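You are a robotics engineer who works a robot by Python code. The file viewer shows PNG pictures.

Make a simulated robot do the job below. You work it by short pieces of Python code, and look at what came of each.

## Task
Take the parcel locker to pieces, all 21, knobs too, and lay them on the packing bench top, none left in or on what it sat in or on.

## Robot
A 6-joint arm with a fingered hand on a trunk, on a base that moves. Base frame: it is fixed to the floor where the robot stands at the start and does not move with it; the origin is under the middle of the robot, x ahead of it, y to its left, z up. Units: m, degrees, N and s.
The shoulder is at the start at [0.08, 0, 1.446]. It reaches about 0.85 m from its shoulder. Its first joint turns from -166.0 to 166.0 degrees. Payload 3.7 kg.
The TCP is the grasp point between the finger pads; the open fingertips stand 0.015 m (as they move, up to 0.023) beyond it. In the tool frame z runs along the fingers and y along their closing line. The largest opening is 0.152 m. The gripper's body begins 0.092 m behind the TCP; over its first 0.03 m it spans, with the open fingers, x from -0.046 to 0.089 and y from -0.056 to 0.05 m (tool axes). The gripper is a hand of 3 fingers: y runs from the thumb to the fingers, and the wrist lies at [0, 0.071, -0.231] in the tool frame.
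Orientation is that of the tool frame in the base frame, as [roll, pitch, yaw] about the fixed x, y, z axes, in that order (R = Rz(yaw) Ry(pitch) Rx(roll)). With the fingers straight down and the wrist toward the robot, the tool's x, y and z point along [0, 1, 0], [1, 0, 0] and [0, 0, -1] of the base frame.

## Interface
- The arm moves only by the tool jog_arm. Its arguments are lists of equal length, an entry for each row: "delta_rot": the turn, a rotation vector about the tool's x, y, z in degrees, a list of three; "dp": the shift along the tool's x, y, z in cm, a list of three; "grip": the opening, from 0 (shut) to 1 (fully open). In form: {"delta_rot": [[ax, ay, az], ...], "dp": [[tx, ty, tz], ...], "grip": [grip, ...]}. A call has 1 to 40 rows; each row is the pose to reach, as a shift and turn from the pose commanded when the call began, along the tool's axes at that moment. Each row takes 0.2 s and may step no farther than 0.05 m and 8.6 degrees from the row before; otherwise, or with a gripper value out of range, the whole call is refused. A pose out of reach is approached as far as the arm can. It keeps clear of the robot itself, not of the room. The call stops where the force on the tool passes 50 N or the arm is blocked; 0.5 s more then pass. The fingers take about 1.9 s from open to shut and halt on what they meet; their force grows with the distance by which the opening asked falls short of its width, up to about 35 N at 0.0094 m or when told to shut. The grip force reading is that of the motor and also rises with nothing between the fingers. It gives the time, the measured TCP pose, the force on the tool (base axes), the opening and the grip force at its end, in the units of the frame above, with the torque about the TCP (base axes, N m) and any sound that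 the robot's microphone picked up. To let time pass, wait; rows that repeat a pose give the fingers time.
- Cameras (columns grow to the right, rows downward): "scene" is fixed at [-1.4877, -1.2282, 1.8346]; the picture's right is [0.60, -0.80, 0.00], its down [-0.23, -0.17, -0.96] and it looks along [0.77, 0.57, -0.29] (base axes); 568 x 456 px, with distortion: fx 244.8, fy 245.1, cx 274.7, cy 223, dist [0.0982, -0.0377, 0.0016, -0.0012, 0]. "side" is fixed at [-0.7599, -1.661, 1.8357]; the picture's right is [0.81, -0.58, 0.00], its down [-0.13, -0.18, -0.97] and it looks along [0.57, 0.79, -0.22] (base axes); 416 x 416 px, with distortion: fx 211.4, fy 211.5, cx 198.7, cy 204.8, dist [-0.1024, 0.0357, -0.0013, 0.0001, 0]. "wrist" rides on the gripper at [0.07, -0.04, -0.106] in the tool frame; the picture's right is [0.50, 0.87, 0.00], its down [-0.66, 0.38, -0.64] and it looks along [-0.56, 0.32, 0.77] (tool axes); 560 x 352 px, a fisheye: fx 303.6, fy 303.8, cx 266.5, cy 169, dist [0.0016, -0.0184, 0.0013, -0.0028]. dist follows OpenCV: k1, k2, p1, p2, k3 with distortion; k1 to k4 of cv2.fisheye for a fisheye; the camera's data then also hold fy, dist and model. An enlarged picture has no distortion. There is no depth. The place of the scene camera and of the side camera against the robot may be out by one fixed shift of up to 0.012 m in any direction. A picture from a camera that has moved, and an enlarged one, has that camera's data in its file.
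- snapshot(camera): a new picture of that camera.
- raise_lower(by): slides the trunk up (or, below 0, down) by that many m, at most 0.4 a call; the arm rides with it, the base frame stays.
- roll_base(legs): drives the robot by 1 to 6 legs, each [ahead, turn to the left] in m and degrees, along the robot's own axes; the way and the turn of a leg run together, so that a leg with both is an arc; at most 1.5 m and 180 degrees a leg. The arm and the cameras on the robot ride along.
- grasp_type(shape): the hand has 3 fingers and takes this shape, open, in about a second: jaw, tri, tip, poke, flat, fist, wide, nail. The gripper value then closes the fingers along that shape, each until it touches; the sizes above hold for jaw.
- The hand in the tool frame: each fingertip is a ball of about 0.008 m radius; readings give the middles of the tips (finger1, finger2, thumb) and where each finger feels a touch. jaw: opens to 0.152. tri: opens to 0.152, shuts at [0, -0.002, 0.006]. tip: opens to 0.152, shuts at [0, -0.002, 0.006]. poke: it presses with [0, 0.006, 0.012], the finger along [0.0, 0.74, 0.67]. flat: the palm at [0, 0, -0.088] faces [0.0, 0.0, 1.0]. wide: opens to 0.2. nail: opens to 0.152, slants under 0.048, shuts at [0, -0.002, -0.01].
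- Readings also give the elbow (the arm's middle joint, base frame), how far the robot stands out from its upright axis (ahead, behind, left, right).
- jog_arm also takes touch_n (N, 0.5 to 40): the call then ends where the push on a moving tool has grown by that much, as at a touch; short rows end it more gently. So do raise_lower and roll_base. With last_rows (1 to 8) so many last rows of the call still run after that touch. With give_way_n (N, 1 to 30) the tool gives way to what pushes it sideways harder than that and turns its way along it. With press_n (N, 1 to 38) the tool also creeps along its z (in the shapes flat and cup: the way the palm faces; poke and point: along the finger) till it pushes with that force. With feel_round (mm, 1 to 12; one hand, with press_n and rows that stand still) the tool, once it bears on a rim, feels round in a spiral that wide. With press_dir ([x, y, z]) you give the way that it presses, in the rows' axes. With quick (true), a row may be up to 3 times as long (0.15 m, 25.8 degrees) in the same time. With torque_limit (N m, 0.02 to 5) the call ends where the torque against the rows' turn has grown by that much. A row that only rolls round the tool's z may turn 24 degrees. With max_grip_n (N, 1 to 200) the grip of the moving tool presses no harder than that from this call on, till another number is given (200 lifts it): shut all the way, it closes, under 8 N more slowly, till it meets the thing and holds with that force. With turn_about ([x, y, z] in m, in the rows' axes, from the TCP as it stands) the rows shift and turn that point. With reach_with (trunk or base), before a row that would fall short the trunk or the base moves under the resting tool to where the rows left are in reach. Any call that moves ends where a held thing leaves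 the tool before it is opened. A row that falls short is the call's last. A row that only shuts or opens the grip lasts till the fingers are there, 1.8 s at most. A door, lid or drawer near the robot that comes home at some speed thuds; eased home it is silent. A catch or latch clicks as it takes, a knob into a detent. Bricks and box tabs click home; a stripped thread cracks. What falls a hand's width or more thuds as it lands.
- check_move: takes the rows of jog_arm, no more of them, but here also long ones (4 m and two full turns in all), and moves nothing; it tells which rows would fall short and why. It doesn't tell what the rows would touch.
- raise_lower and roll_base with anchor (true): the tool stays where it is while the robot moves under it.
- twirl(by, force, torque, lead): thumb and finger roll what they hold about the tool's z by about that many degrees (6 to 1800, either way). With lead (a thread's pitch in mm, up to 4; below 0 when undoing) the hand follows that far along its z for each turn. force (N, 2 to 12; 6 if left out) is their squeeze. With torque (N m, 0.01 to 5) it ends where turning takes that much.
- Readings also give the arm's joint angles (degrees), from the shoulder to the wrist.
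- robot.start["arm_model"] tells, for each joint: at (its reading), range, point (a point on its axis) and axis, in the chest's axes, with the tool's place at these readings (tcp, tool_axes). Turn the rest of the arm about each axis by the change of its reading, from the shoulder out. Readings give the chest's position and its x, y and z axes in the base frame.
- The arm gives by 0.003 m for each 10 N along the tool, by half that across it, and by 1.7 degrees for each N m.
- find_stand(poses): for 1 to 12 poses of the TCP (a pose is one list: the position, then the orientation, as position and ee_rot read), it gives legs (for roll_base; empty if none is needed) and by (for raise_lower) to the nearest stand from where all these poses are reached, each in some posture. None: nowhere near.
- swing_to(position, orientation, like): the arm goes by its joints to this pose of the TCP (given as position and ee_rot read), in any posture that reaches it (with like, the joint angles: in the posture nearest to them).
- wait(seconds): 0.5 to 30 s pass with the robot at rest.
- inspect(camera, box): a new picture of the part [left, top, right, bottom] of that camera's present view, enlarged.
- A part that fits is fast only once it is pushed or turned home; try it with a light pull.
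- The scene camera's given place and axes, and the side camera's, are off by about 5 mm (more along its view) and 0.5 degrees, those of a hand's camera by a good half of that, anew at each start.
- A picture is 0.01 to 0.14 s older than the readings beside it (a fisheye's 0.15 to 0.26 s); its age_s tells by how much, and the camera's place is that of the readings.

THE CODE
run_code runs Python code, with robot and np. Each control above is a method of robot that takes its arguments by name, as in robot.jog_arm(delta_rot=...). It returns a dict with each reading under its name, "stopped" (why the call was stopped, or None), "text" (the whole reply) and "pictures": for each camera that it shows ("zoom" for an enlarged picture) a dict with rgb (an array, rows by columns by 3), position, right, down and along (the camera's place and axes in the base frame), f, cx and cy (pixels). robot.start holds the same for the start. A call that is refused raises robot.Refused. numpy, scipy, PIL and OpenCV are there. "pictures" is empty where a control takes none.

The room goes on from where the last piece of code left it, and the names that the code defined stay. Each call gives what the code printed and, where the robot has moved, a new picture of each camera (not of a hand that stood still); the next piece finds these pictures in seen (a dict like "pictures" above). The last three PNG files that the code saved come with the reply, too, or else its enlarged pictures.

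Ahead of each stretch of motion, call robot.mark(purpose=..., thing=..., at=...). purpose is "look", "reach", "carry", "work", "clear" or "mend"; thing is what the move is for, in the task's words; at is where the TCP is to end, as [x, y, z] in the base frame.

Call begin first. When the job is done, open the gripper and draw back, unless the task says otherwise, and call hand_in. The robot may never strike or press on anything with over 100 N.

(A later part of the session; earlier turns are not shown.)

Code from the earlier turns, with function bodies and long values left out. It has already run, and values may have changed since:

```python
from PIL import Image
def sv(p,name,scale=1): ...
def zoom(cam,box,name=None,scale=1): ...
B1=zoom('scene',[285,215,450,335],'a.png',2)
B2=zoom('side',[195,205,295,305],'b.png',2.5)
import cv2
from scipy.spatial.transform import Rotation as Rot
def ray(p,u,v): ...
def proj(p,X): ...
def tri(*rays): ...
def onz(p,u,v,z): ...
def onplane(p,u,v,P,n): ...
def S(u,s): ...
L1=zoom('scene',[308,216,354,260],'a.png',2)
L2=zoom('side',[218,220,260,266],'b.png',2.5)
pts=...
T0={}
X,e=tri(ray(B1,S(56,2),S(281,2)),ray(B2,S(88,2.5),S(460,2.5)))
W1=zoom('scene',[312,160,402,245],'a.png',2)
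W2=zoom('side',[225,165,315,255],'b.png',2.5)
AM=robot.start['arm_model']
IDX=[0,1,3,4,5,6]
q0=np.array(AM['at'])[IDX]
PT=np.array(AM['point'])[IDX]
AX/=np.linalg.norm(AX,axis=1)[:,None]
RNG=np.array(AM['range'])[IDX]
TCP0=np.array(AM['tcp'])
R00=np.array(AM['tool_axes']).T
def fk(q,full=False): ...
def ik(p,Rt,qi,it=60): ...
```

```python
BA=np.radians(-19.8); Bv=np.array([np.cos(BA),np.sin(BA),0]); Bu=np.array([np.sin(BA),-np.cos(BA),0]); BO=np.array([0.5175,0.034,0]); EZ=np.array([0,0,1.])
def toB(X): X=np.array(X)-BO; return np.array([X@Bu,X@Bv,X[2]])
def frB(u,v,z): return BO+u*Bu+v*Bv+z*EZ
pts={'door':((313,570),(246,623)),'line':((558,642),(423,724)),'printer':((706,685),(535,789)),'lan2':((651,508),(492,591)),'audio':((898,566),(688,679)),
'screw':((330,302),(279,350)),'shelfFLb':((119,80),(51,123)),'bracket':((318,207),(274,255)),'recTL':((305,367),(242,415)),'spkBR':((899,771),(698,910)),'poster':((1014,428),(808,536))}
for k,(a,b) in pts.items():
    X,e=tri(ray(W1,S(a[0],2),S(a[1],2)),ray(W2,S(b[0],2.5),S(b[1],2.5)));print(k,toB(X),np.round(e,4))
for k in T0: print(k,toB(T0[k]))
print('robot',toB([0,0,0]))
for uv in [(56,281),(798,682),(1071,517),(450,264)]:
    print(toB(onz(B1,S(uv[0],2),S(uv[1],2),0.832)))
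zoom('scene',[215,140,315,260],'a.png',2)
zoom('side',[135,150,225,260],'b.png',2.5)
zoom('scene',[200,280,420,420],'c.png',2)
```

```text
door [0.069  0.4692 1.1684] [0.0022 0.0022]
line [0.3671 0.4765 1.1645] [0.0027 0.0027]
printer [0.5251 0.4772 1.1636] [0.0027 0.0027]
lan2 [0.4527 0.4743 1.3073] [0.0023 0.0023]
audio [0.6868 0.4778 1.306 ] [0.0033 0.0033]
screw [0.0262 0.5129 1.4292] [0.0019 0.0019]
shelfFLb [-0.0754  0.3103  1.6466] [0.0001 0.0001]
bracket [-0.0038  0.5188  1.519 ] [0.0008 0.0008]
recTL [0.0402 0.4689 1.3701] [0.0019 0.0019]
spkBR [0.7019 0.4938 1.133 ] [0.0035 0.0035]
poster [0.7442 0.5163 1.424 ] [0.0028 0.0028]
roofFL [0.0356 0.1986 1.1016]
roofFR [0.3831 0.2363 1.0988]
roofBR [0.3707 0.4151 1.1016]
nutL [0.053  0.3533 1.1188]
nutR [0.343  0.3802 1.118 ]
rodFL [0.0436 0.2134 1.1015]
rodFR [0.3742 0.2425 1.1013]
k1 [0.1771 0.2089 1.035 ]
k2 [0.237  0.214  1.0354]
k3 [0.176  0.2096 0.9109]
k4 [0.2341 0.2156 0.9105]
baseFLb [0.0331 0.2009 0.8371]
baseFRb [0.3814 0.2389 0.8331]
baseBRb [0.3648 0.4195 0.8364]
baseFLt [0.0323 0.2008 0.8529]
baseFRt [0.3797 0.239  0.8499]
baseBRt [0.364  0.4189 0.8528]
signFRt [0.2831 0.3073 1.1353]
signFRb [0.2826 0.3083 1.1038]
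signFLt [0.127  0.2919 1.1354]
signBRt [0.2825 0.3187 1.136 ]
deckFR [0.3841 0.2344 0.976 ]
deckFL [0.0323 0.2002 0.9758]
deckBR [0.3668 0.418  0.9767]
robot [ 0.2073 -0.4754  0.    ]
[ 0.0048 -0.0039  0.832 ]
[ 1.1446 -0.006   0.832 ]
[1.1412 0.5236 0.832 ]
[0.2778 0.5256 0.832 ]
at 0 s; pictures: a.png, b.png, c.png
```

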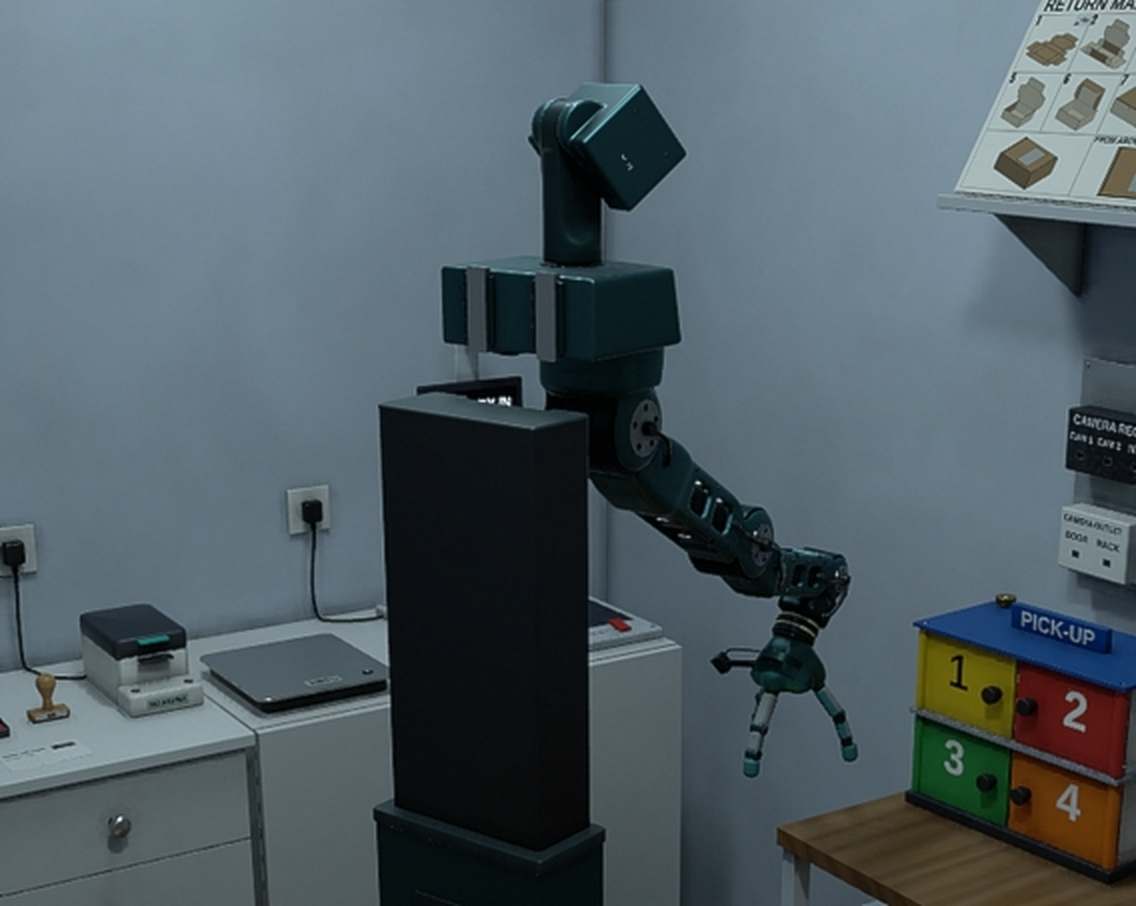

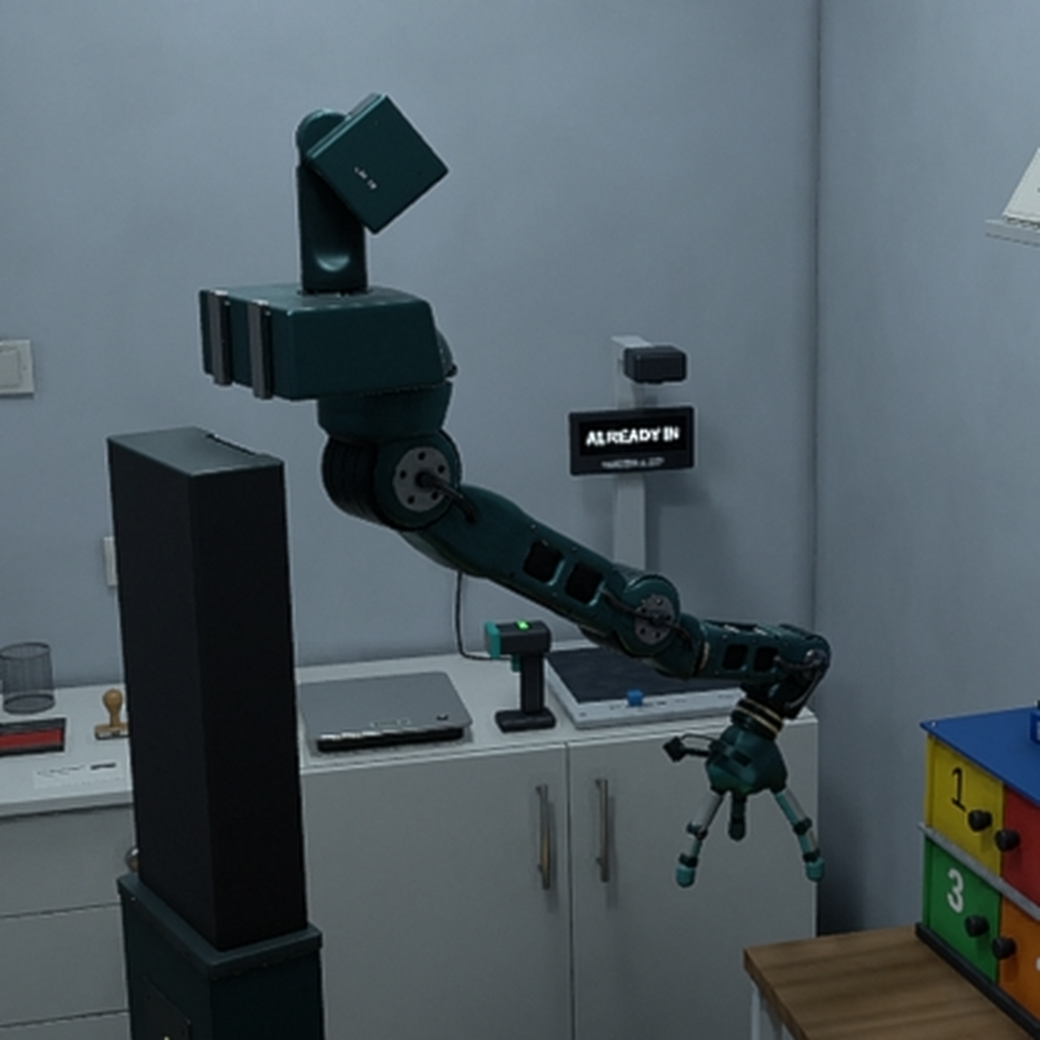

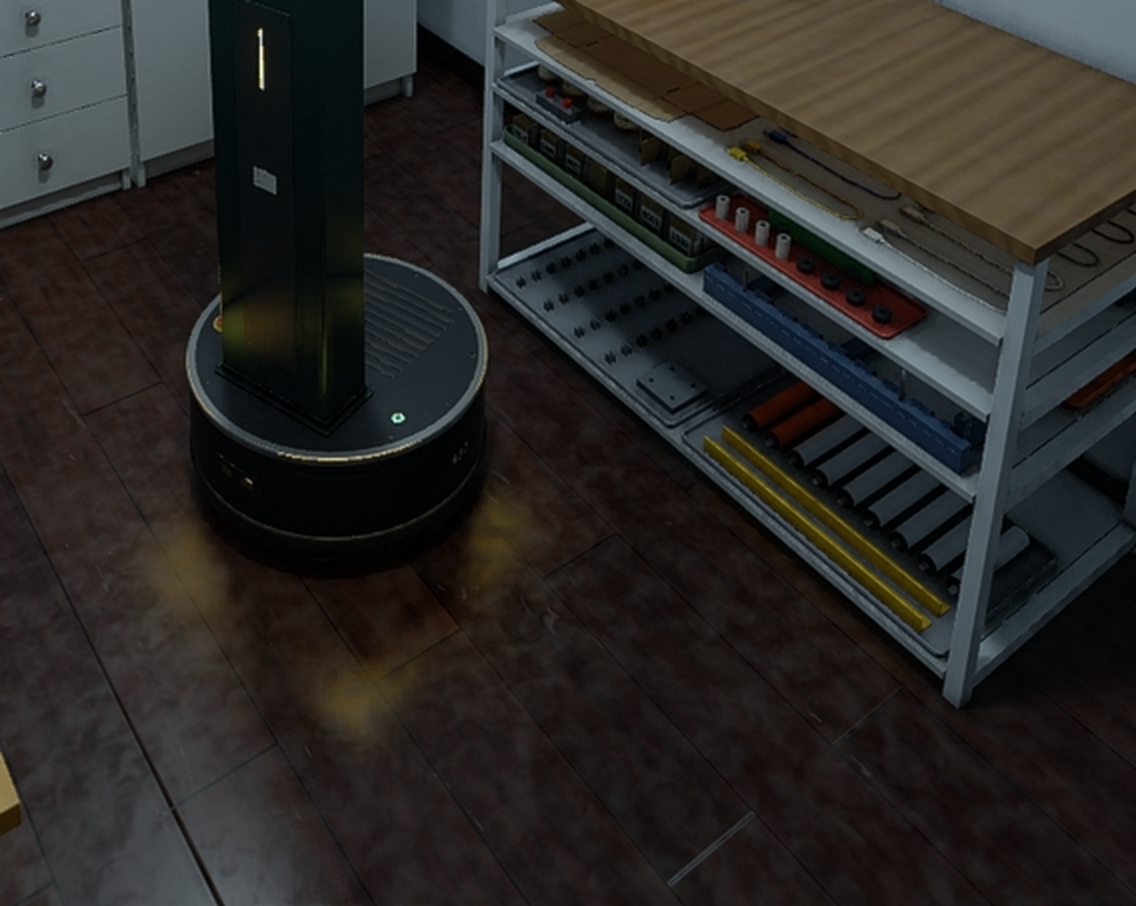

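```python
d=(T0['roofFR']-T0['roofFL'])+(T0['baseFRt']-T0['baseFLt'])+(T0['rodFR']-T0['rodFL'])+(T0['deckFR']-T0['deckFL'])+(T0['nutR']-T0['nutL'])
LA=np.arctan2(d[0],-d[1]); print(np.degrees(LA))
Lb=np.array([np.cos(LA),np.sin(LA),0]); La=np.array([np.sin(LA),-np.cos(LA),0]); LO=(T0['rodFL']+T0['rodFR'])/2*[1,1,0]
def toL(X): X=np.array(X)-LO; return np.array([X@La,X@Lb,X[2]])
def frL(a,b,z): return LO+a*La+b*Lb+z*EZ
for k in T0: print(k,toL(T0[k]))
pts={'sideF':((737,430),(578,520)),'sideB':((921,370),(857,480)),'backE':((936,370),(875,480))}
for a0 in (0.165,0.17):
  for k,(a,b) in pts.items():
    print(a0,k,toL(onplane(L1,S(a[0],2),S(a[1],2),frL(a0,0,0),La)),toL(onplane(L2,S(b[0],2.5),S(b[1],2.5),frL(a0,0,0),La)))
def bright(p,name,scale=2,g=0.6):
    im=(255*(p['rgb']/255.)**g).astype(np.uint8)
    Image.fromarray(im).resize((int(im.shape[1]*scale),int(im.shape[0]*scale)),Image.LANCZOS).save(name)
bright(zoom('side',[236,232,258,264]),'a.png',2.5)
bright(zoom('scene',[332,225,352,256]),'b.png',2)
bright(zoom('scene',[410,140,440,154]),'c.png',2,0.9)
```

```text
-14.110546223562949
roofFL [-0.1754 -0.012   1.1016]
roofFR [ 0.1742 -0.009   1.0988]
roofBR [0.1795 0.1702 1.1016]
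nutL [-0.1427  0.1402  1.1188]
nutR [0.1486 0.1382 1.118 ]
rodFL [-0.1659  0.0019  1.1015]
rodFR [ 0.1659 -0.0019  1.1013]
k1 [-0.0335 -0.0158  1.035 ]
k2 [ 0.0266 -0.0167  1.0354]
k3 [-0.0346 -0.015   0.9109]
k4 [ 0.0239 -0.0148  0.9105]
baseFLb [-0.1776 -0.0094  0.8371]
baseFRb [ 0.1727 -0.0062  0.8331]
baseBRb [0.1742 0.1751 0.8364]
baseFLt [-0.1784 -0.0095  0.8529]
baseFRt [ 0.1711 -0.006   0.8499]
baseBRt [0.1733 0.1746 0.8528]
signFRt [0.0818 0.0716 1.1353]
signFRb [0.0813 0.0727 1.1038]
signFLt [-0.0751  0.0718  1.1354]
signBRt [0.0822 0.0831 1.136 ]
deckFR [ 0.175  -0.0109  0.976 ]
deckFL [-0.1784 -0.0101  0.9758]
deckBR [0.176  0.1735 0.9767]
0.165 sideF [0.165  0.0178 1.0329] [0.165  0.0156 1.0452]
0.165 sideB [0.165  0.1607 1.0305] [0.165  0.1562 1.0415]
0.165 backE [0.165  0.1732 1.0277] [0.165  0.1657 1.04  ]
0.17 sideF [0.17   0.0107 1.036 ] [0.17   0.0122 1.0477]
0.17 sideB [0.17   0.1531 1.0335] [0.17   0.1524 1.044 ]
0.17 backE [0.17   0.1655 1.0308] [0.17   0.1618 1.0426]
at 0 s; pictures: a.png, b.png, c.png
```

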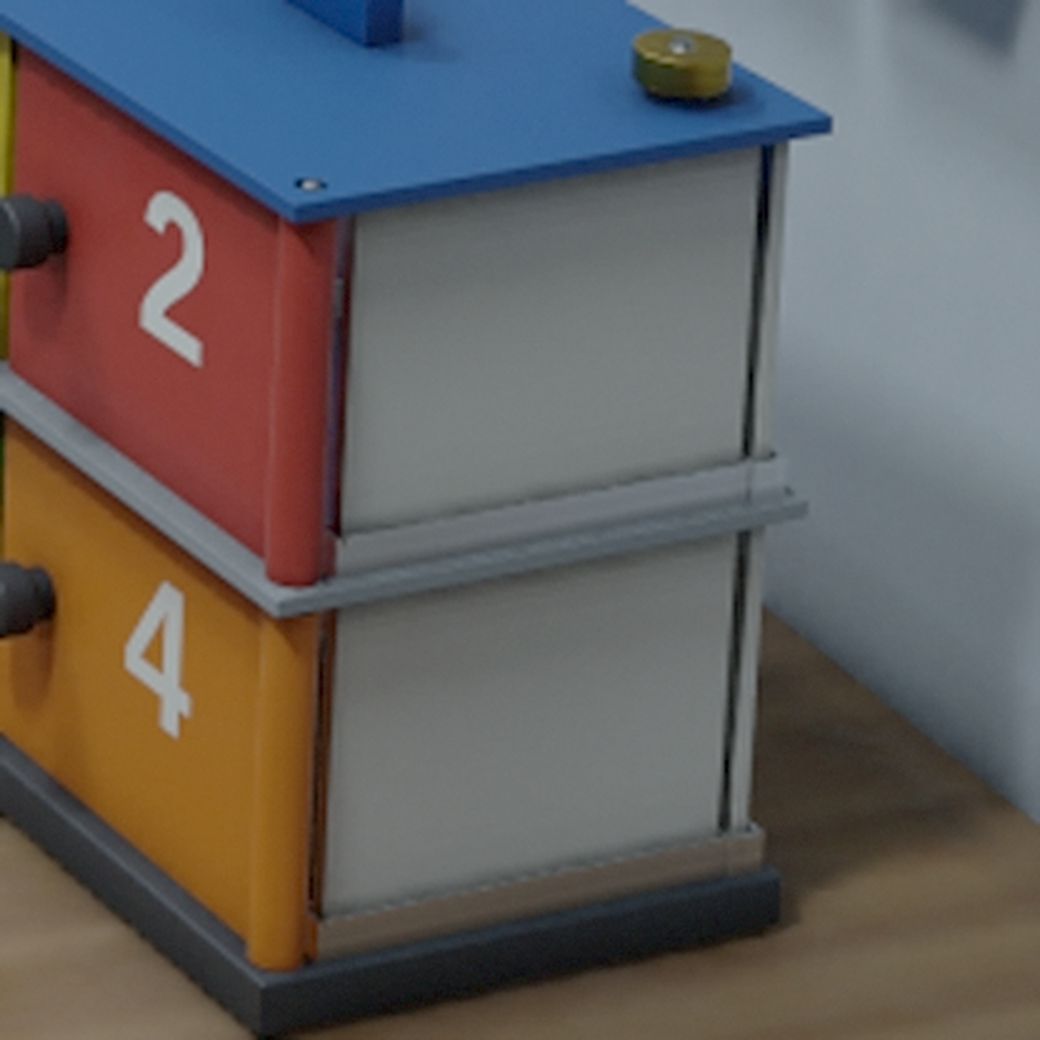

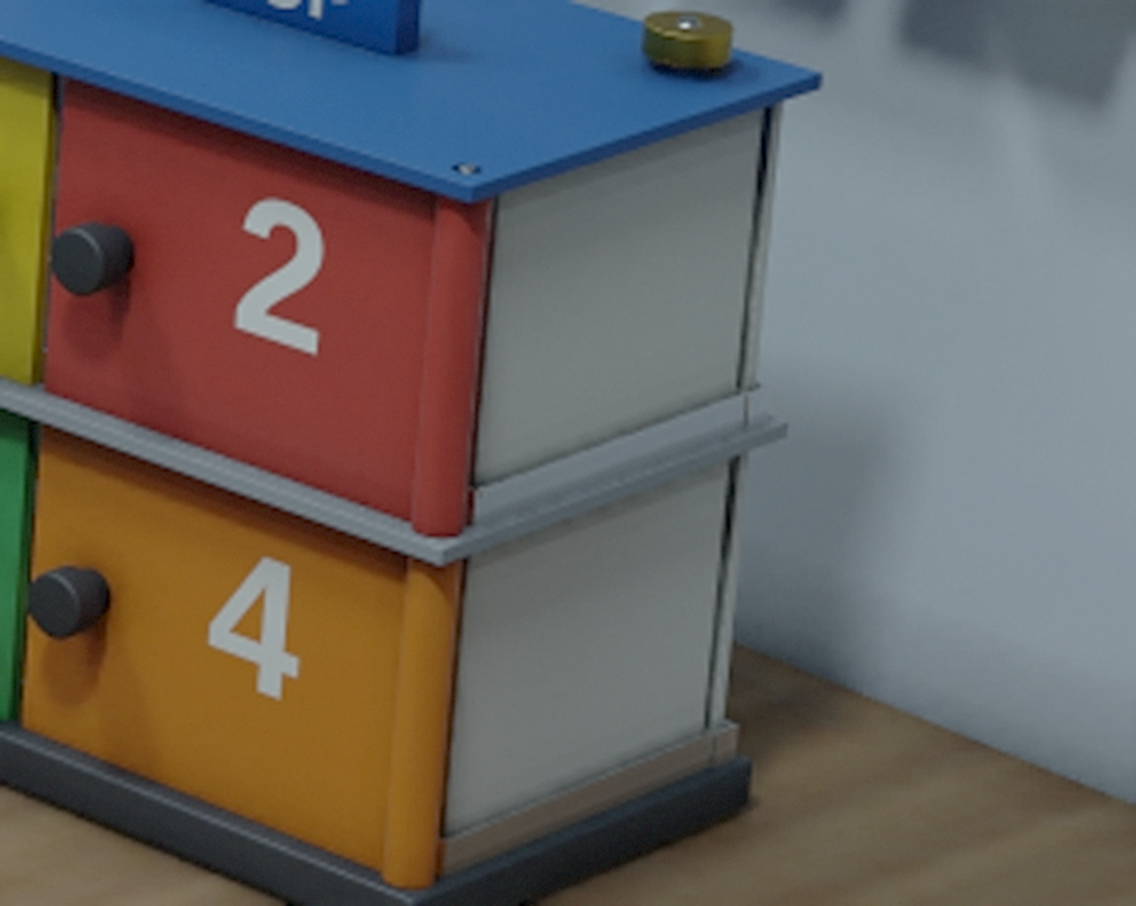

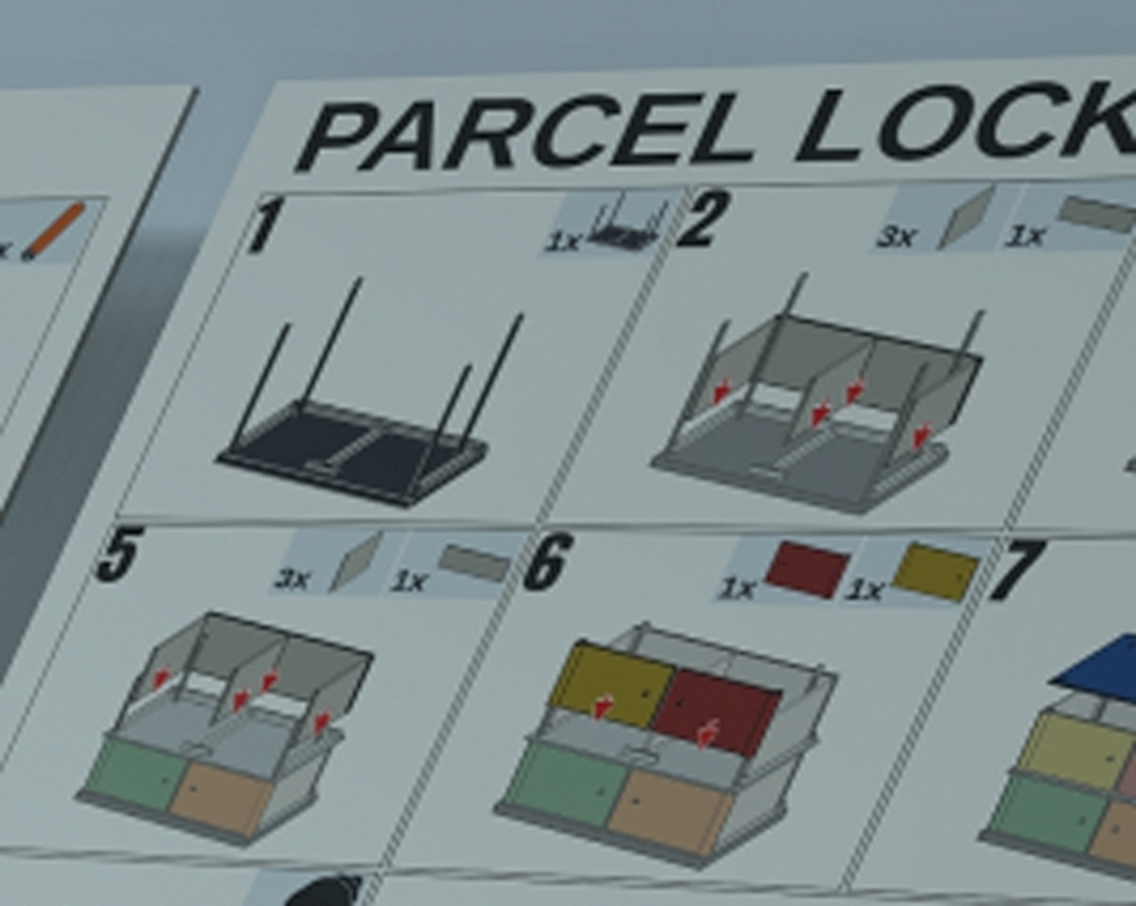

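```python
st=robot.start
def Rof(s): return Rot.from_euler('xyz',s['ee_rot'],degrees=True).as_matrix()
def tips(s): return np.array(s['position'])+np.array(s['fingertips'])@Rof(s).T
F1=zoom('scene',[282,222,312,250]); F2=zoom('side',[192,222,220,250])
def draw(p,name,pts=None,lines=None,scale=2,g=0.6,col=(255,0,0)):
    im=(255*(p['rgb']/255.)**g).astype(np.uint8)
    im=np.array(Image.fromarray(im).resize((int(im.shape[1]*scale),int(im.shape[0]*scale)),Image.LANCZOS))
    if pts is not None:
        for u,v in (proj(p,pts)+0.5)*scale-0.5:
            if abs(u)<1e4 and abs(v)<1e4: cv2.drawMarker(im,(int(round(u)),int(round(v))),col,cv2.MARKER_CROSS,11,1)
    for L in (lines or []):
        L=np.array(L); 
        for A,B in zip(L[:-1],L[1:]):
            P=A+np.linspace(0,1,12)[:,None]*(B-A)
            ok=((P-p['position'])@p['along'])>0.01
            if ok.sum()>1:
                uv=(proj(p,P[ok])+0.5)*scale-0.5
                cv2.polylines(im,[np.round(uv*8).astype(np.int32)],False,(0,255,255),1,cv2.LINE_AA,3)
    Image.fromarray(im).save(name)
print(tips(st))
draw(F1,'a.png',tips(st)); draw(F2,'b.png',tips(st),scale=2.5)
print((proj(F1,tips(st))+.5)*2-.5,(proj(F2,tips(st))+.5)*2.5-.5)
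draw(st['pictures']['wrist'],'c.png',np.vstack([tips(st),T0['baseFLb'],T0['baseFLt'],T0['k3'],frB(0,0,0.8303)]))
```

```text
[[ 0.5794  0.1141  0.9177]
 [ 0.5791 -0.032   0.9171]
 [ 0.4532  0.0406  0.9183]]
[[337.4792 531.4264]
 [710.1427 626.7969]
 [312.3502 688.2245]] [[440.096  663.1958]
 [727.8413 816.474 ]
 [252.2303 831.8854]]
at 0 s; pictures: a.png, b.png, c.png
```

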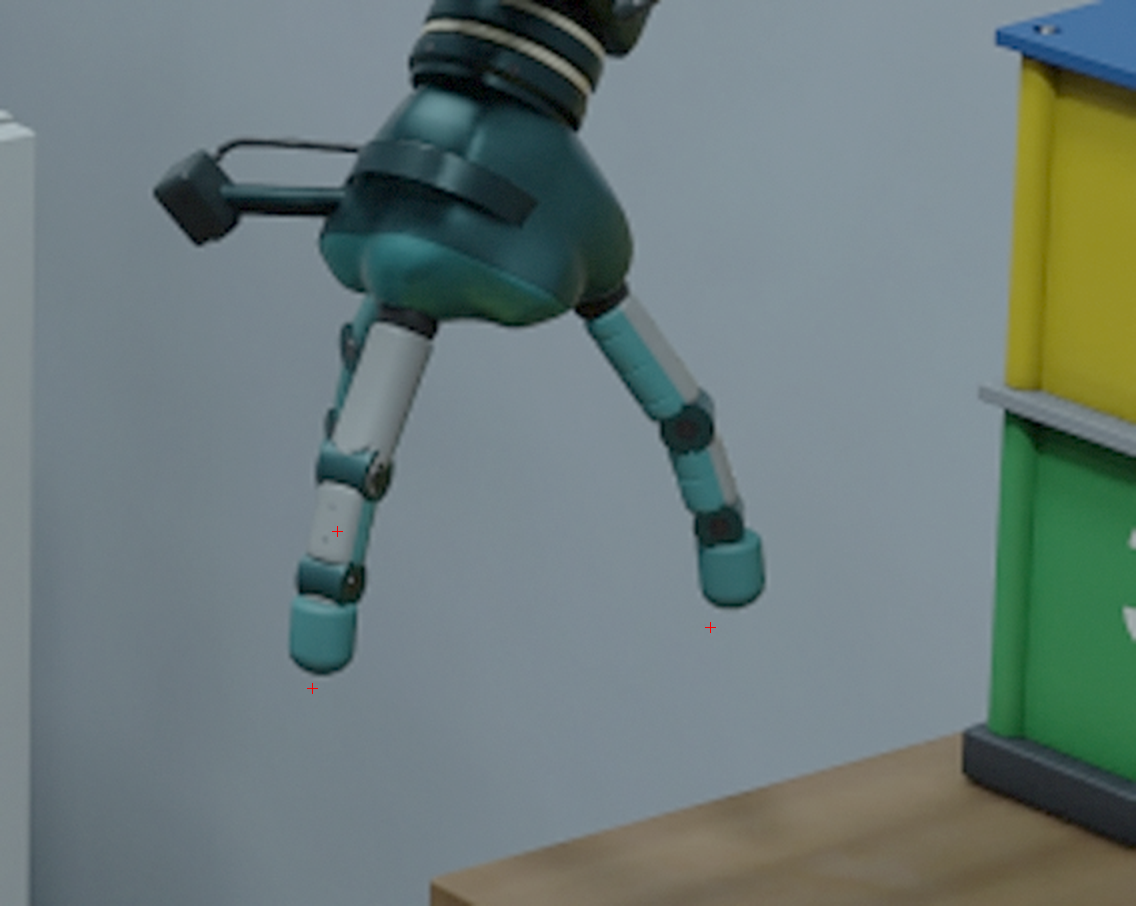

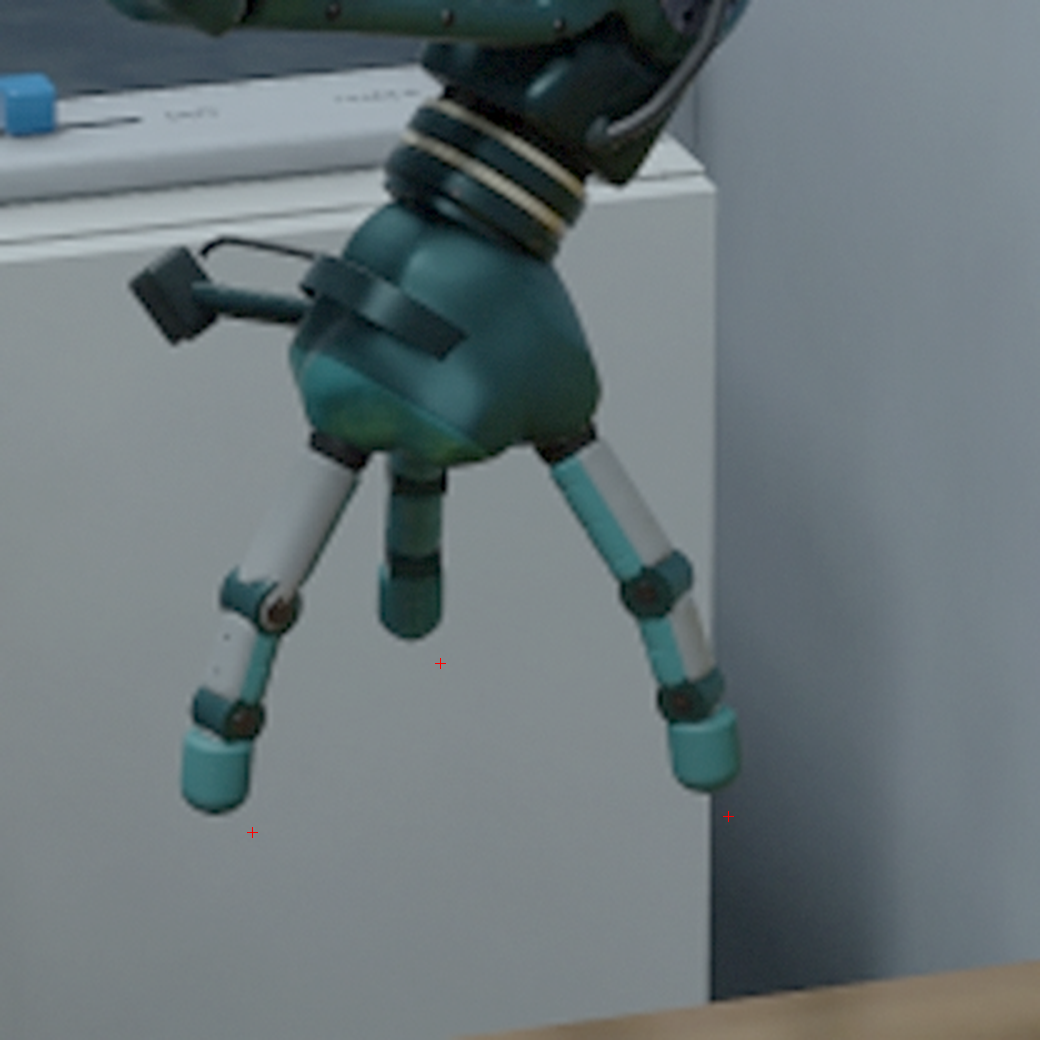

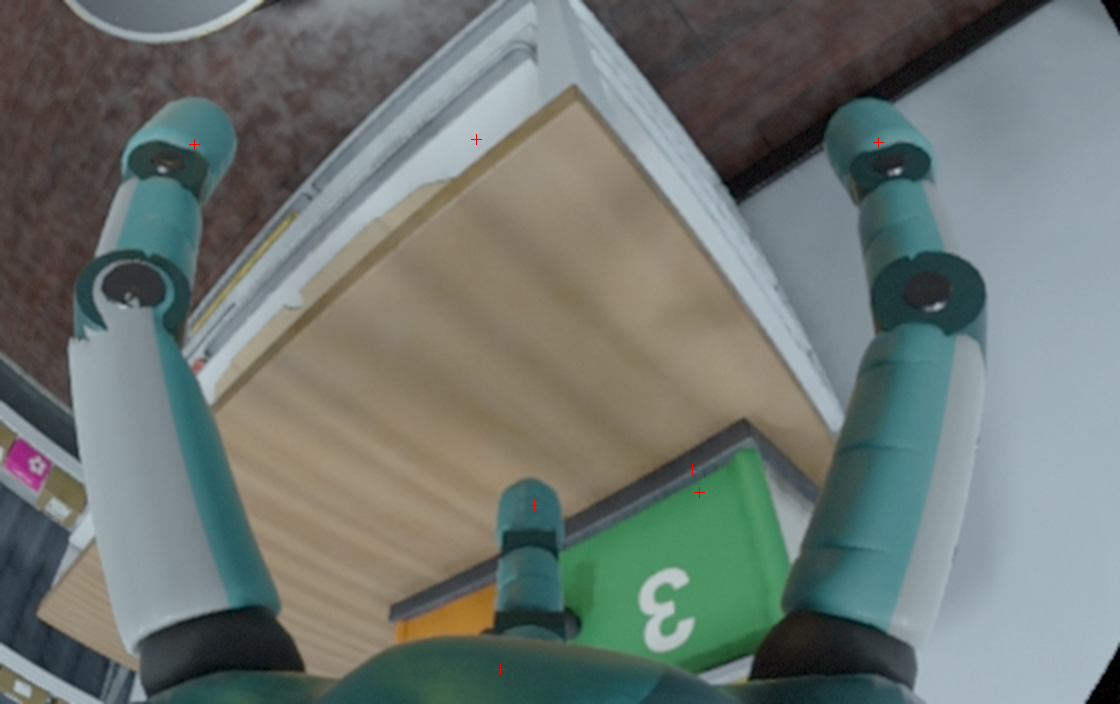

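```python
from scipy.optimize import least_squares
OBS=[]  # (cam, pic, toolpose or None, name or xyz, u, v, sigma_px)
def addobs(cam,p,key,u,v,s,sig=2.0,state=None):
    OBS.append((cam,{k:v_ for k,v_ in p.items() if k!='rgb'},key,S(u,s),S(v,s),sig/s))
t=tips(st)
addobs('scene',F1,t[2],322,643,2,4);addobs('scene',F1,t[1],732,577,2,4)
addobs('side',F2,t[2],215,783,2.5,4);addobs('side',F2,t[1],705,760,2.5,4);addobs('side',F2,t[0],410,611,2.5,4)
pts={'roofFL':((153,137),(144,152)),'roofFR':((729,316),(545,411)),'roofBR':((973,237),(913,350)),
'nutL':((404,66),(455,101)),'nutR':((880,202),(809,299)),
'rodFL':((186,137),(179,154)),'rodFR':((724,303),(549,396)),
'k1':((358,336),(278,384)),'k2':((454,368),(343,430)),'k3':((344,573),(270,635)),'k4':((437,609),(334,686)),
'baseFLb':((132,624),(133,657)),'baseFRb':((688,852),(521,991)),'baseBRb':((922,750),(877,908)),
'baseFLt':((132,595),(133,627)),'baseFRt':((688,818),(521,953)),'baseBRt':((923,720),(877,872)),
'signFRt':((679,159),(592,233)),'signFRb':((675,223),(590,299)),'signFLt':((421,86),(406,127)),'signBRt':((695,154),(615,228)),
'deckFR':((708,571),(529,686)),'deckFL':((141,372),(138,393)),'deckBR':((948,483),(896,615))}
for k,(a,b) in pts.items():
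    addobs('scene',L1,k,*a,2,1.5);addobs('side',L2,k,*b,2.5,1.5)
addobs('scene',B1,'benchFL',56,281,2,1);addobs('side',B2,'benchFL',88,460,2.5,1.5);addobs('scene',F1,'benchFL',430,881,2,2)
w0=st['pictures']['wrist']
addobs('wrist',w0,'benchFL',576,85,2,2);addobs('wrist',w0,'baseFLb',745,419,2,2);addobs('wrist',w0,'baseFRb',389,606,2,2);addobs('wrist',w0,'benchFR',38,614,2,3)
addobs('scene',B1,'benchFR',798,682,2,1)
PT3=dict(T0);PT3['benchFL']=frB(0,0,.83);PT3['benchFR']=frB(1.14,0,.83)
CC={c:np.zeros(6) for c in ('scene','side','wrist')}
def corr(cam,p,c=None):
    c=CC[cam] if c is None else c
    M=np.stack([p['right'],p['down'],p['along']],1)
    M2=M@Rot.from_rotvec(c[3:]).as_matrix()
    q=dict(p);q['position']=np.array(p['position'])+M@c[:3];q['right'],q['down'],q['along']=M2.T
    return q
def ba():
    global CC,PT3
    names=sorted({o[2] for o in OBS if isinstance(o[2],str)});cams=['scene','side','wrist']
    x0=np.r_[np.concatenate([CC[c] for c in cams]),np.concatenate([PT3[n] for n in names])]
    pri=np.r_[[.008,.008,.012],[.009]*3,[.008,.008,.012],[.009]*3,[.003,.003,.004],[.005]*3]
    def res(x):
        r=[x[:18]/pri]
        for cam,p,key,u,v,sg in OBS:
            X=x[18+3*names.index(key):][:3] if isinstance(key,str) else key
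            i=cams.index(cam)
            r.append((proj(corr(cam,p,x[6*i:6*i+6]),X)[0]-[u,v])/sg)
        g=lambda n:x[18+3*names.index(n):][:3]
        for grp in LEVEL:
            z=np.array([g(n)[2] for n in grp]);r.append((z-z.mean())/0.0007)
        return np.concatenate(r)
    s=least_squares(res,x0,x_scale=0.001,loss='soft_l1')
    for i,c in enumerate(cams): CC[c]=s.x[6*i:6*i+6]
    for i,n in enumerate(names): PT3[n]=s.x[18+3*i:21+3*i]
    return s
LEVEL=[['roofFL','roofFR','roofBR'],['benchFL','benchFR','baseFLb','baseFRb','baseBRb'],['baseFLt','baseFRt','baseBRt'],['k1','k2'],['k3','k4'],['deckFR','deckFL','deckBR'],['nutL','nutR']]
s=ba();print(s.cost,CC)
def setframes():
    global LA,La,Lb,LO,BA,Bu,Bv,BO
    T=PT3
    d=(T['roofFR']-T['roofFL'])+(T['baseFRt']-T['baseFLt'])+(T['rodFR']-T['rodFL'])+(T['deckFR']-T['deckFL'])+(T['nutR']-T['nutL'])
    LA=np.arctan2(d[0],-d[1]);Lb=np.array([np.cos(LA),np.sin(LA),0]); La=np.array([np.sin(LA),-np.cos(LA),0]); LO=(T['rodFL']+T['rodFR'])/2*[1,1,0]
    d=T['benchFR']-T['benchFL'];BA=np.arctan2(d[0],-d[1]);Bv=np.array([np.cos(BA),np.sin(BA),0]); Bu=np.array([np.sin(BA),-np.cos(BA),0]); BO=T['benchFL']*[1,1,0]
    print('LA',np.degrees(LA),LO,'BA',np.degrees(BA),BO)
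setframes()
for k in PT3: print(k,PT3[k],toL(PT3[k]),toB(PT3[k]))
```

```text
17.803496620938773 {'scene': array([-0.001 , -0.0008,  0.0106, -0.0066, -0.0011,  0.0012]), 'side': array([ 0.003 ,  0.0014,  0.0017, -0.0061,  0.0044,  0.0109]), 'wrist': array([ 0.0006,  0.0005,  0.0062, -0.0003, -0.0012, -0.0021])}
LA -14.544561589561063 [ 0.6968 -0.2183  0.    ] BA -19.6578591325045 [0.5453 0.0579 0.    ]
roofFL [ 0.7309 -0.0409  1.0688] [-0.1803 -0.0115  1.0688] [0.0306 0.2081 1.0688]
roofFR [ 0.6426 -0.3889  1.0685] [ 0.1788 -0.0097  1.0685] [0.3881 0.242  1.0685]
roofBR [ 0.8218 -0.4373  1.0684] [0.1805 0.1759 1.0684] [0.3733 0.427  1.0684]
nutL [ 0.8749 -0.1104  1.0847] [-0.1492  0.1452  1.0847] [0.0476 0.367  1.0847]
nutR [ 0.799  -0.3981  1.0849] [0.1484 0.144  1.0849] [0.3441 0.3923 1.0849]
rodFL [ 0.7416 -0.0544  1.069 ] [-0.1699  0.0021  1.069 ] [0.0397 0.2226 1.069 ]
rodFR [ 0.6521 -0.3823  1.0708] [ 0.1699 -0.0021  1.0708] [0.3786 0.2487 1.0708]
k1 [ 0.6873 -0.1827  1.0032] [-0.0321 -0.0182  1.0032] [0.1788 0.2147 1.0032]
k2 [ 0.6718 -0.2414  1.0034] [ 0.0286 -0.0184  1.0034] [0.2393 0.2199 1.0034]
k3 [ 0.6856 -0.1832  0.8777] [-0.0312 -0.0197  0.8777] [0.1799 0.2133 0.8777]
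k4 [ 0.6708 -0.2411  0.8777] [ 0.0285 -0.0195  0.8777] [0.2393 0.2188 0.8777]
baseFLb [ 0.7259 -0.0445  0.8021] [-0.1756 -0.0156  0.8021] [0.0357 0.2045 0.8021]
baseFRb [ 0.6389 -0.3913  0.8007] [ 0.182  -0.0127  0.8007] [0.3916 0.2393 0.8007]
baseBRb [ 0.8207 -0.4362  0.8006] [0.1798 0.1746 0.8006] [0.3726 0.4255 0.8006]
baseFLt [ 0.7275 -0.0424  0.8177] [-0.178  -0.0145  0.8177] [0.0331 0.2054 0.8177]
baseFRt [ 0.64   -0.3895  0.8176] [ 0.18   -0.012   0.8176] [0.3895 0.2397 0.8176]
baseBRt [ 0.8204 -0.4353  0.8176] [0.179  0.174  0.8176] [0.3719 0.4249 0.8176]
signFRt [ 0.7488 -0.3161  1.1034] [0.0816 0.0748 1.1034] [0.2838 0.3175 1.1034]
signFRb [ 0.7491 -0.3163  1.0716] [0.0817 0.0752 1.0716] [0.2839 0.3178 1.0716]
signFLt [ 0.7894 -0.1606  1.1027] [-0.0792  0.0751  1.1027] [0.1236 0.3034 1.1027]
signBRt [ 0.7602 -0.3193  1.1039] [0.0818 0.0867 1.1039] [0.2829 0.3293 1.1039]
deckFR [ 0.6395 -0.3893  0.9433] [ 0.1799 -0.0126  0.9433] [0.3894 0.2392 0.9433]
deckFL [ 0.7285 -0.0417  0.9427] [-0.1789 -0.0137  0.9427] [0.0322 0.206  0.9427]
deckBR [ 0.8216 -0.4364  0.9427] [0.1798 0.1755 0.9427] [0.3726 0.4265 0.9427]
benchFL [0.5453 0.0579 0.7993] [-0.2293 -0.2161  0.7993] [0.     0.     0.7993]
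benchFR [ 0.1559 -1.0322  0.8005] [ 0.9236 -0.3192  0.8005] [ 1.1575 -0.      0.8005]
at 0 s; pictures: none, as the robot has not moved
```

```python
from scipy.spatial.transform import Slerp
ZB=0.800
G={'s':robot.start,'grip':1.0,'ltop':1.105,'extra':[]}
def unit(v): v=np.array(v,float); return v/np.linalg.norm(v)
def Rzy(z,y):
    z=unit(z);y=np.array(y,float);y=unit(y-(y@z)*z);return np.stack([np.cross(y,z),y,z],1)
def rv(axis,deg): return Rot.from_rotvec(unit(axis)*np.radians(deg)).as_matrix()
def cur(): s=G['s']; return np.array(s['position'],float),Rof(s)
def curq(): return np.array(G['s']['joint angles'],float)[IDX]
def chest(s=None):
    s=s or G['s']; return np.array(s['chest position'],float),np.array(s['chest axes'],float).T
def mkchest(u,v,head,z):  # robot centre in bench coordinates; head: degrees left of the bench's depth axis
    return frB(u,v,z),rv(EZ,np.degrees(BA)+head)
def boxes():
    MB=np.stack([Bu,Bv,EZ],1);ML=np.stack([La,Lb,EZ],1)
    bx=[('bench',BO,MB,[0,0,0],[1.16,.545,ZB]),('wall',BO,MB,[-1,.535,0],[2,.7,3]),('wallbox',BO,MB,[0.02,.48,1.09],[.73,.6,1.36]),('shelf',BO,MB,[-.1,.31,1.60],[1.3,.6,2]),('bracket',BO,MB,[-.03,.33,1.48],[.02,.6,1.62])]
    if G['ltop']>0: bx.append(('locker',LO,ML,[-.181,-.02,ZB],[.181,.176,G['ltop']]))
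    return bx+G['extra']
def boxd(P,b):
    _,o,M,lo,hi=b;X=(P-o)@M;d=np.maximum(np.array(lo)-X,X-np.array(hi))
    return np.linalg.norm(np.maximum(d,0),axis=1)+np.minimum(d.max(1),0)
HB=np.array([[0,0,-.125],[0,.01,-.15],[0,-.025,-.107],[.022,.018,-.107],[-.022,.018,-.107],[.075,-.042,-.113]]);HR=np.array([.04,.04,.026,.026,.026,.018])
def bodypts(q,ch):
    x,R,P,A=fk(q,True);t=np.linspace(0,1,6)[:,None]
    pts=np.vstack([P[1]+t*(P[2]-P[1]),P[2]+t*(P[4]-P[2]),P[4]+np.array([[.3],[.6],[1.],[1.3]])*(P[5]-P[4]),x+HB@R.T])
    rad=np.r_[[.065]*6,[.06,.055,.05,.05,.05,.055],[.055,.05,.045,.04],HR]
    return ch[0]+pts@ch[1].T,rad
BN=['upper']*6+['fore']*6+['wrist']*4+['hand']*5+['cam']
def clearance(q,ch):
    P,rad=bodypts(q,ch);best=(9,'')
    for b in boxes():
        d=boxd(P,b)-rad;i=d.argmin()
        if d[i]<best[0]: best=(round(float(d[i]),3),BN[i]+'/'+b[0])
    return best
def ikw(p,R,qi,ch): return ik(ch[1].T@(p-ch[0]),ch[1].T@R,qi)
def sim(poses,q=None,ch=None,verbose=True):
    q=curq() if q is None else q;ch=ch or chest();Q=[];E=[];C=[]
    qp=q
    for p,R,*_ in poses:
        q,e=ikw(p,R,q,ch);Q.append(q);E.append(e);C.append(clearance(q,ch))
    Q=np.array(Q);mg=np.minimum(Q-RNG[:,0],RNG[:,1]-Q).min(0);i=int(np.argmin([c[0] for c in C]))
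    out=dict(n=len(Q),err=round(max(E),4),ierr=int(np.argmax(E)),margin=mg.round(0),step=np.abs(np.diff(np.vstack([qp,Q]),axis=0)).max().round(1),clear=C[i],iclear=i,qend=Q[-1].round(0))
    if verbose: print(out)
    out['Q']=Q;return out
def path(wps,start=None,v=0.04,w=7.5,blend=0.04,vend=0.008,v0=0.012,acc=0.012):
    """wps: (p,R,grip). Rounded corners, eased ends; returns rows of (p,R,grip)."""
    if start is None: start=(*cur(),G['grip'])
    W=[start]+[tuple(x) for x in wps];k=v/np.radians(w)
    P=np.array([x[0] for x in W],float);Rs=Rot.from_matrix([x[1] for x in W]);g=np.array([x[2] for x in W],float)
    L=np.array([max(np.linalg.norm(P[i+1]-P[i]),k*(Rs[i].inv()*Rs[i+1]).magnitude(),1e-4) for i in range(len(W)-1)]);s=np.r_[0,np.cumsum(L)]
    sl=Slerp(s,Rs)
    def lin(x): return np.array([np.interp(x,s,P[:,j]) for j in range(3)]),sl(min(max(x,0),s[-1]))
    bl=blend if hasattr(blend,'__len__') else [blend]*len(W)
    def at(x):
        for i in range(1,len(W)-1):
            r=min(bl[i-1],L[i-1]*.5,L[i]*.5)
            if r>1e-5 and abs(x-s[i])<r:
                t=(x-s[i]+r)/(2*r);(a,Ra),(c,Rc)=lin(s[i]-r),lin(s[i]+r)
                mix=lambda A,B:A*Rot.from_rotvec(t*(A.inv()*B).as_rotvec())
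                return (1-t)**2*a+2*t*(1-t)*P[i]+t*t*c,mix(mix(Ra,Rs[i]),mix(Rs[i],Rc))
        return lin(x)
    xs=np.linspace(0,s[-1],600);sp=np.minimum(v,np.minimum(np.sqrt((v0*.6)**2+2*acc*xs),np.sqrt((vend*.6)**2+2*acc*(s[-1]-xs))))
    tt=np.r_[0,np.cumsum(np.diff(xs)/((sp[1:]+sp[:-1])/2))];n=max(1,int(np.ceil(tt[-1])))
    out=[]
    for x in np.interp(np.linspace(0,tt[-1],n+1)[1:],tt,xs):
        p,R=at(x);out.append((p,R.as_matrix(),float(np.interp(x,s,g))))
    return out
def rows(poses,ref=None):
    p0,R0=ref or cur()
    return dict(dp=[(100*R0.T@(p-p0)).tolist() for p,R,g in poses],delta_rot=[np.degrees(Rot.from_matrix(R0.T@R).as_rotvec()).tolist() for p,R,g in poses],grip=[float(np.clip(g,0,1)) for p,R,g in poses])
def show(r):
    ks=['stopped','time','position','force','moment','width','finger_force','joint angles']
    print({k:r.get(k) for k in ks},'L',toL(r['position']),'B',toB(r['position']),'chest z',r['chest position'][2])
    for k in r:
        if k not in robot.start and k!='pictures': print('  ',k,':',r[k])
def upd(r,quiet=False):
    G['s']=r
    if not quiet: show(r)
    return r
def run(poses,quiet=False,**kw):
    for i in range(0,len(poses),40):
        c=poses[i:i+40];r=upd(robot.jog_arm(**rows(c),**kw),quiet);G['grip']=c[-1][2]
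        if r['stopped']: break
    return r
def chk(poses): print(robot.check_move(**rows(poses[:40]))['text'])
RK=Rzy(Lb,EZ)
k1=frL(-0.031,-0.019,1.003)
p0,R0=cur()
pl=path([(k1-0.07*Lb,RK,0.35)])
sim(pl);chk(pl)
for nm,P in (('k1',k1),('k4',frL(.03,-.019,.878))):
  for roll in (-60,-30,0,30,60,90):
    print(nm,roll,end=' ');sim(path([(P,RK@rv(EZ,roll),.3)],start=(k1-0.07*Lb,RK,.3))[-3:],q=np.array([20,10,90,0,-50,0.]))
```

```text
{'n': 15, 'err': np.float64(0.0558), 'ierr': 2, 'margin': array([145.,  72.,  35., 159.,   0., 165.]), 'step': np.float64(13.0), 'clear': (0.098, 'fore/locker'), 'iclear': 0, 'qend': array([ 19.,   6.,  84.,   5., -40.,  -7.])}
would fall short: row 1, 2, 3, 4, 5, 6, 7, 8, 9, 10, 11, 12, 13, 14, 15 (row 1: joint 5 at its end (1 is at the shoulder); short by 0.005 m and 2.0 degrees; another posture of the arm reaches the last pose; with reach_with the robot looks for a place from which the rows are in reach)
fingertips at the last pose, as now bent (base frame): [[0.642, -0.097, 1.044], [0.605, -0.239, 1.044], [0.623, -0.168, 0.918]]
k1 -60 {'n': 3, 'err': np.float64(0.0), 'ierr': 1, 'margin': array([154.,  86.,  50.,  85.,  76., 146.]), 'step': np.float64(70.7), 'clear': (0.08, 'hand/locker'), 'iclear': 2, 'qend': array([  9.,  22.,  52., -79., -39.,  26.])}
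k1 -30 {'n': 3, 'err': np.float64(0.0), 'ierr': 1, 'margin': array([150.,  83.,  60., 126.,  80., 162.]), 'step': np.float64(29.0), 'clear': (0.08, 'hand/locker'), 'iclear': 2, 'qend': array([ 13.,  20.,  62., -38., -34.,  10.])}
k1 0 {'n': 3, 'err': np.float64(0.0), 'ierr': 1, 'margin': array([146.,  79.,  63., 159.,  78., 166.]), 'step': np.float64(15.5), 'clear': (0.08, 'hand/locker'), 'iclear': 2, 'qend': array([ 18.,  19.,  65.,   5., -34.,  -6.])}
k1 30 {'n': 3, 'err': np.float64(0.0), 'ierr': 0, 'margin': array([141.,  84.,  59., 120.,  77., 153.]), 'step': np.float64(36.4), 'clear': (0.08, 'hand/locker'), 'iclear': 2, 'qend': array([ 23.,  21.,  61.,  44., -38., -19.])}
k1 60 {'n': 3, 'err': np.float64(0.0), 'ierr': 1, 'margin': array([137.,  87.,  47.,  84.,  69., 142.]), 'step': np.float64(72.6), 'clear': (0.08, 'hand/locker'), 'iclear': 2, 'qend': array([ 27.,  24.,  49.,  80., -46., -30.])}
k1 90 {'n': 3, 'err': np.float64(0.0), 'ierr': 2, 'margin': array([136.,  91.,  20.,  51.,  55., 131.]), 'step': np.float64(105.1), 'clear': (0.08, 'hand/locker'), 'iclear': 2, 'qend': array([ 28.,  33.,  22., 113., -60., -41.])}
k4 -60 {'n': 3, 'err': np.float64(0.1002), 'ierr': 2, 'margin': array([146.,  94.,  20.,  28.,  81.,  86.]), 'step': np.float64(130.1), 'clear': (0.025, 'cam/bench'), 'iclear': 0, 'qend': array([  18.,   28.,   22., -136.,  -29.,   86.])}
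k4 -30 {'n': 3, 'err': np.float64(0.0482), 'ierr': 2, 'margin': array([142.,  92.,  16.,  48.,  65.,  83.]), 'step': np.float64(111.9), 'clear': (0.023, 'cam/bench'), 'iclear': 2, 'qend': array([  22.,   31.,   18., -116.,  -10.,   89.])}
k4 0 {'n': 3, 'err': np.float64(0.0354), 'ierr': 2, 'margin': array([138.,  89.,   9.,  71.,  62.,  71.]), 'step': np.float64(95.1), 'clear': (0.046, 'cam/bench'), 'iclear': 2, 'qend': array([  26.,   35.,   11.,   93.,   -7., -101.])}
k4 30 {'n': 3, 'err': np.float64(0.0733), 'ierr': 2, 'margin': array([133.,  91.,  14.,  75.,  77.,  95.]), 'step': np.float64(86.4), 'clear': (0.062, 'hand/bench'), 'iclear': 2, 'qend': array([ 31.,  33.,  16.,  89., -22., -77.])}
k4 60 {'n': 3, 'err': np.float64(0.087), 'ierr': 2, 'margin': array([129.,  94.,  24.,  65.,  72., 111.]), 'step': np.float64(94.9), 'clear': (0.091, 'hand/bench'), 'iclear': 0, 'qend': array([ 35.,  28.,  26.,  99., -43., -60.])}
k4 90 {'n': 3, 'err': np.float64(0.1121), 'ierr': 2, 'margin': array([128.,  89.,   4.,  44.,  48., 111.]), 'step': np.float64(116.2), 'clear': (0.112, 'hand/bench'), 'iclear': 0, 'qend': array([ 36.,  35.,   6., 120., -67., -58.])}
at 0 s; pictures: scene, wrist, side
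```

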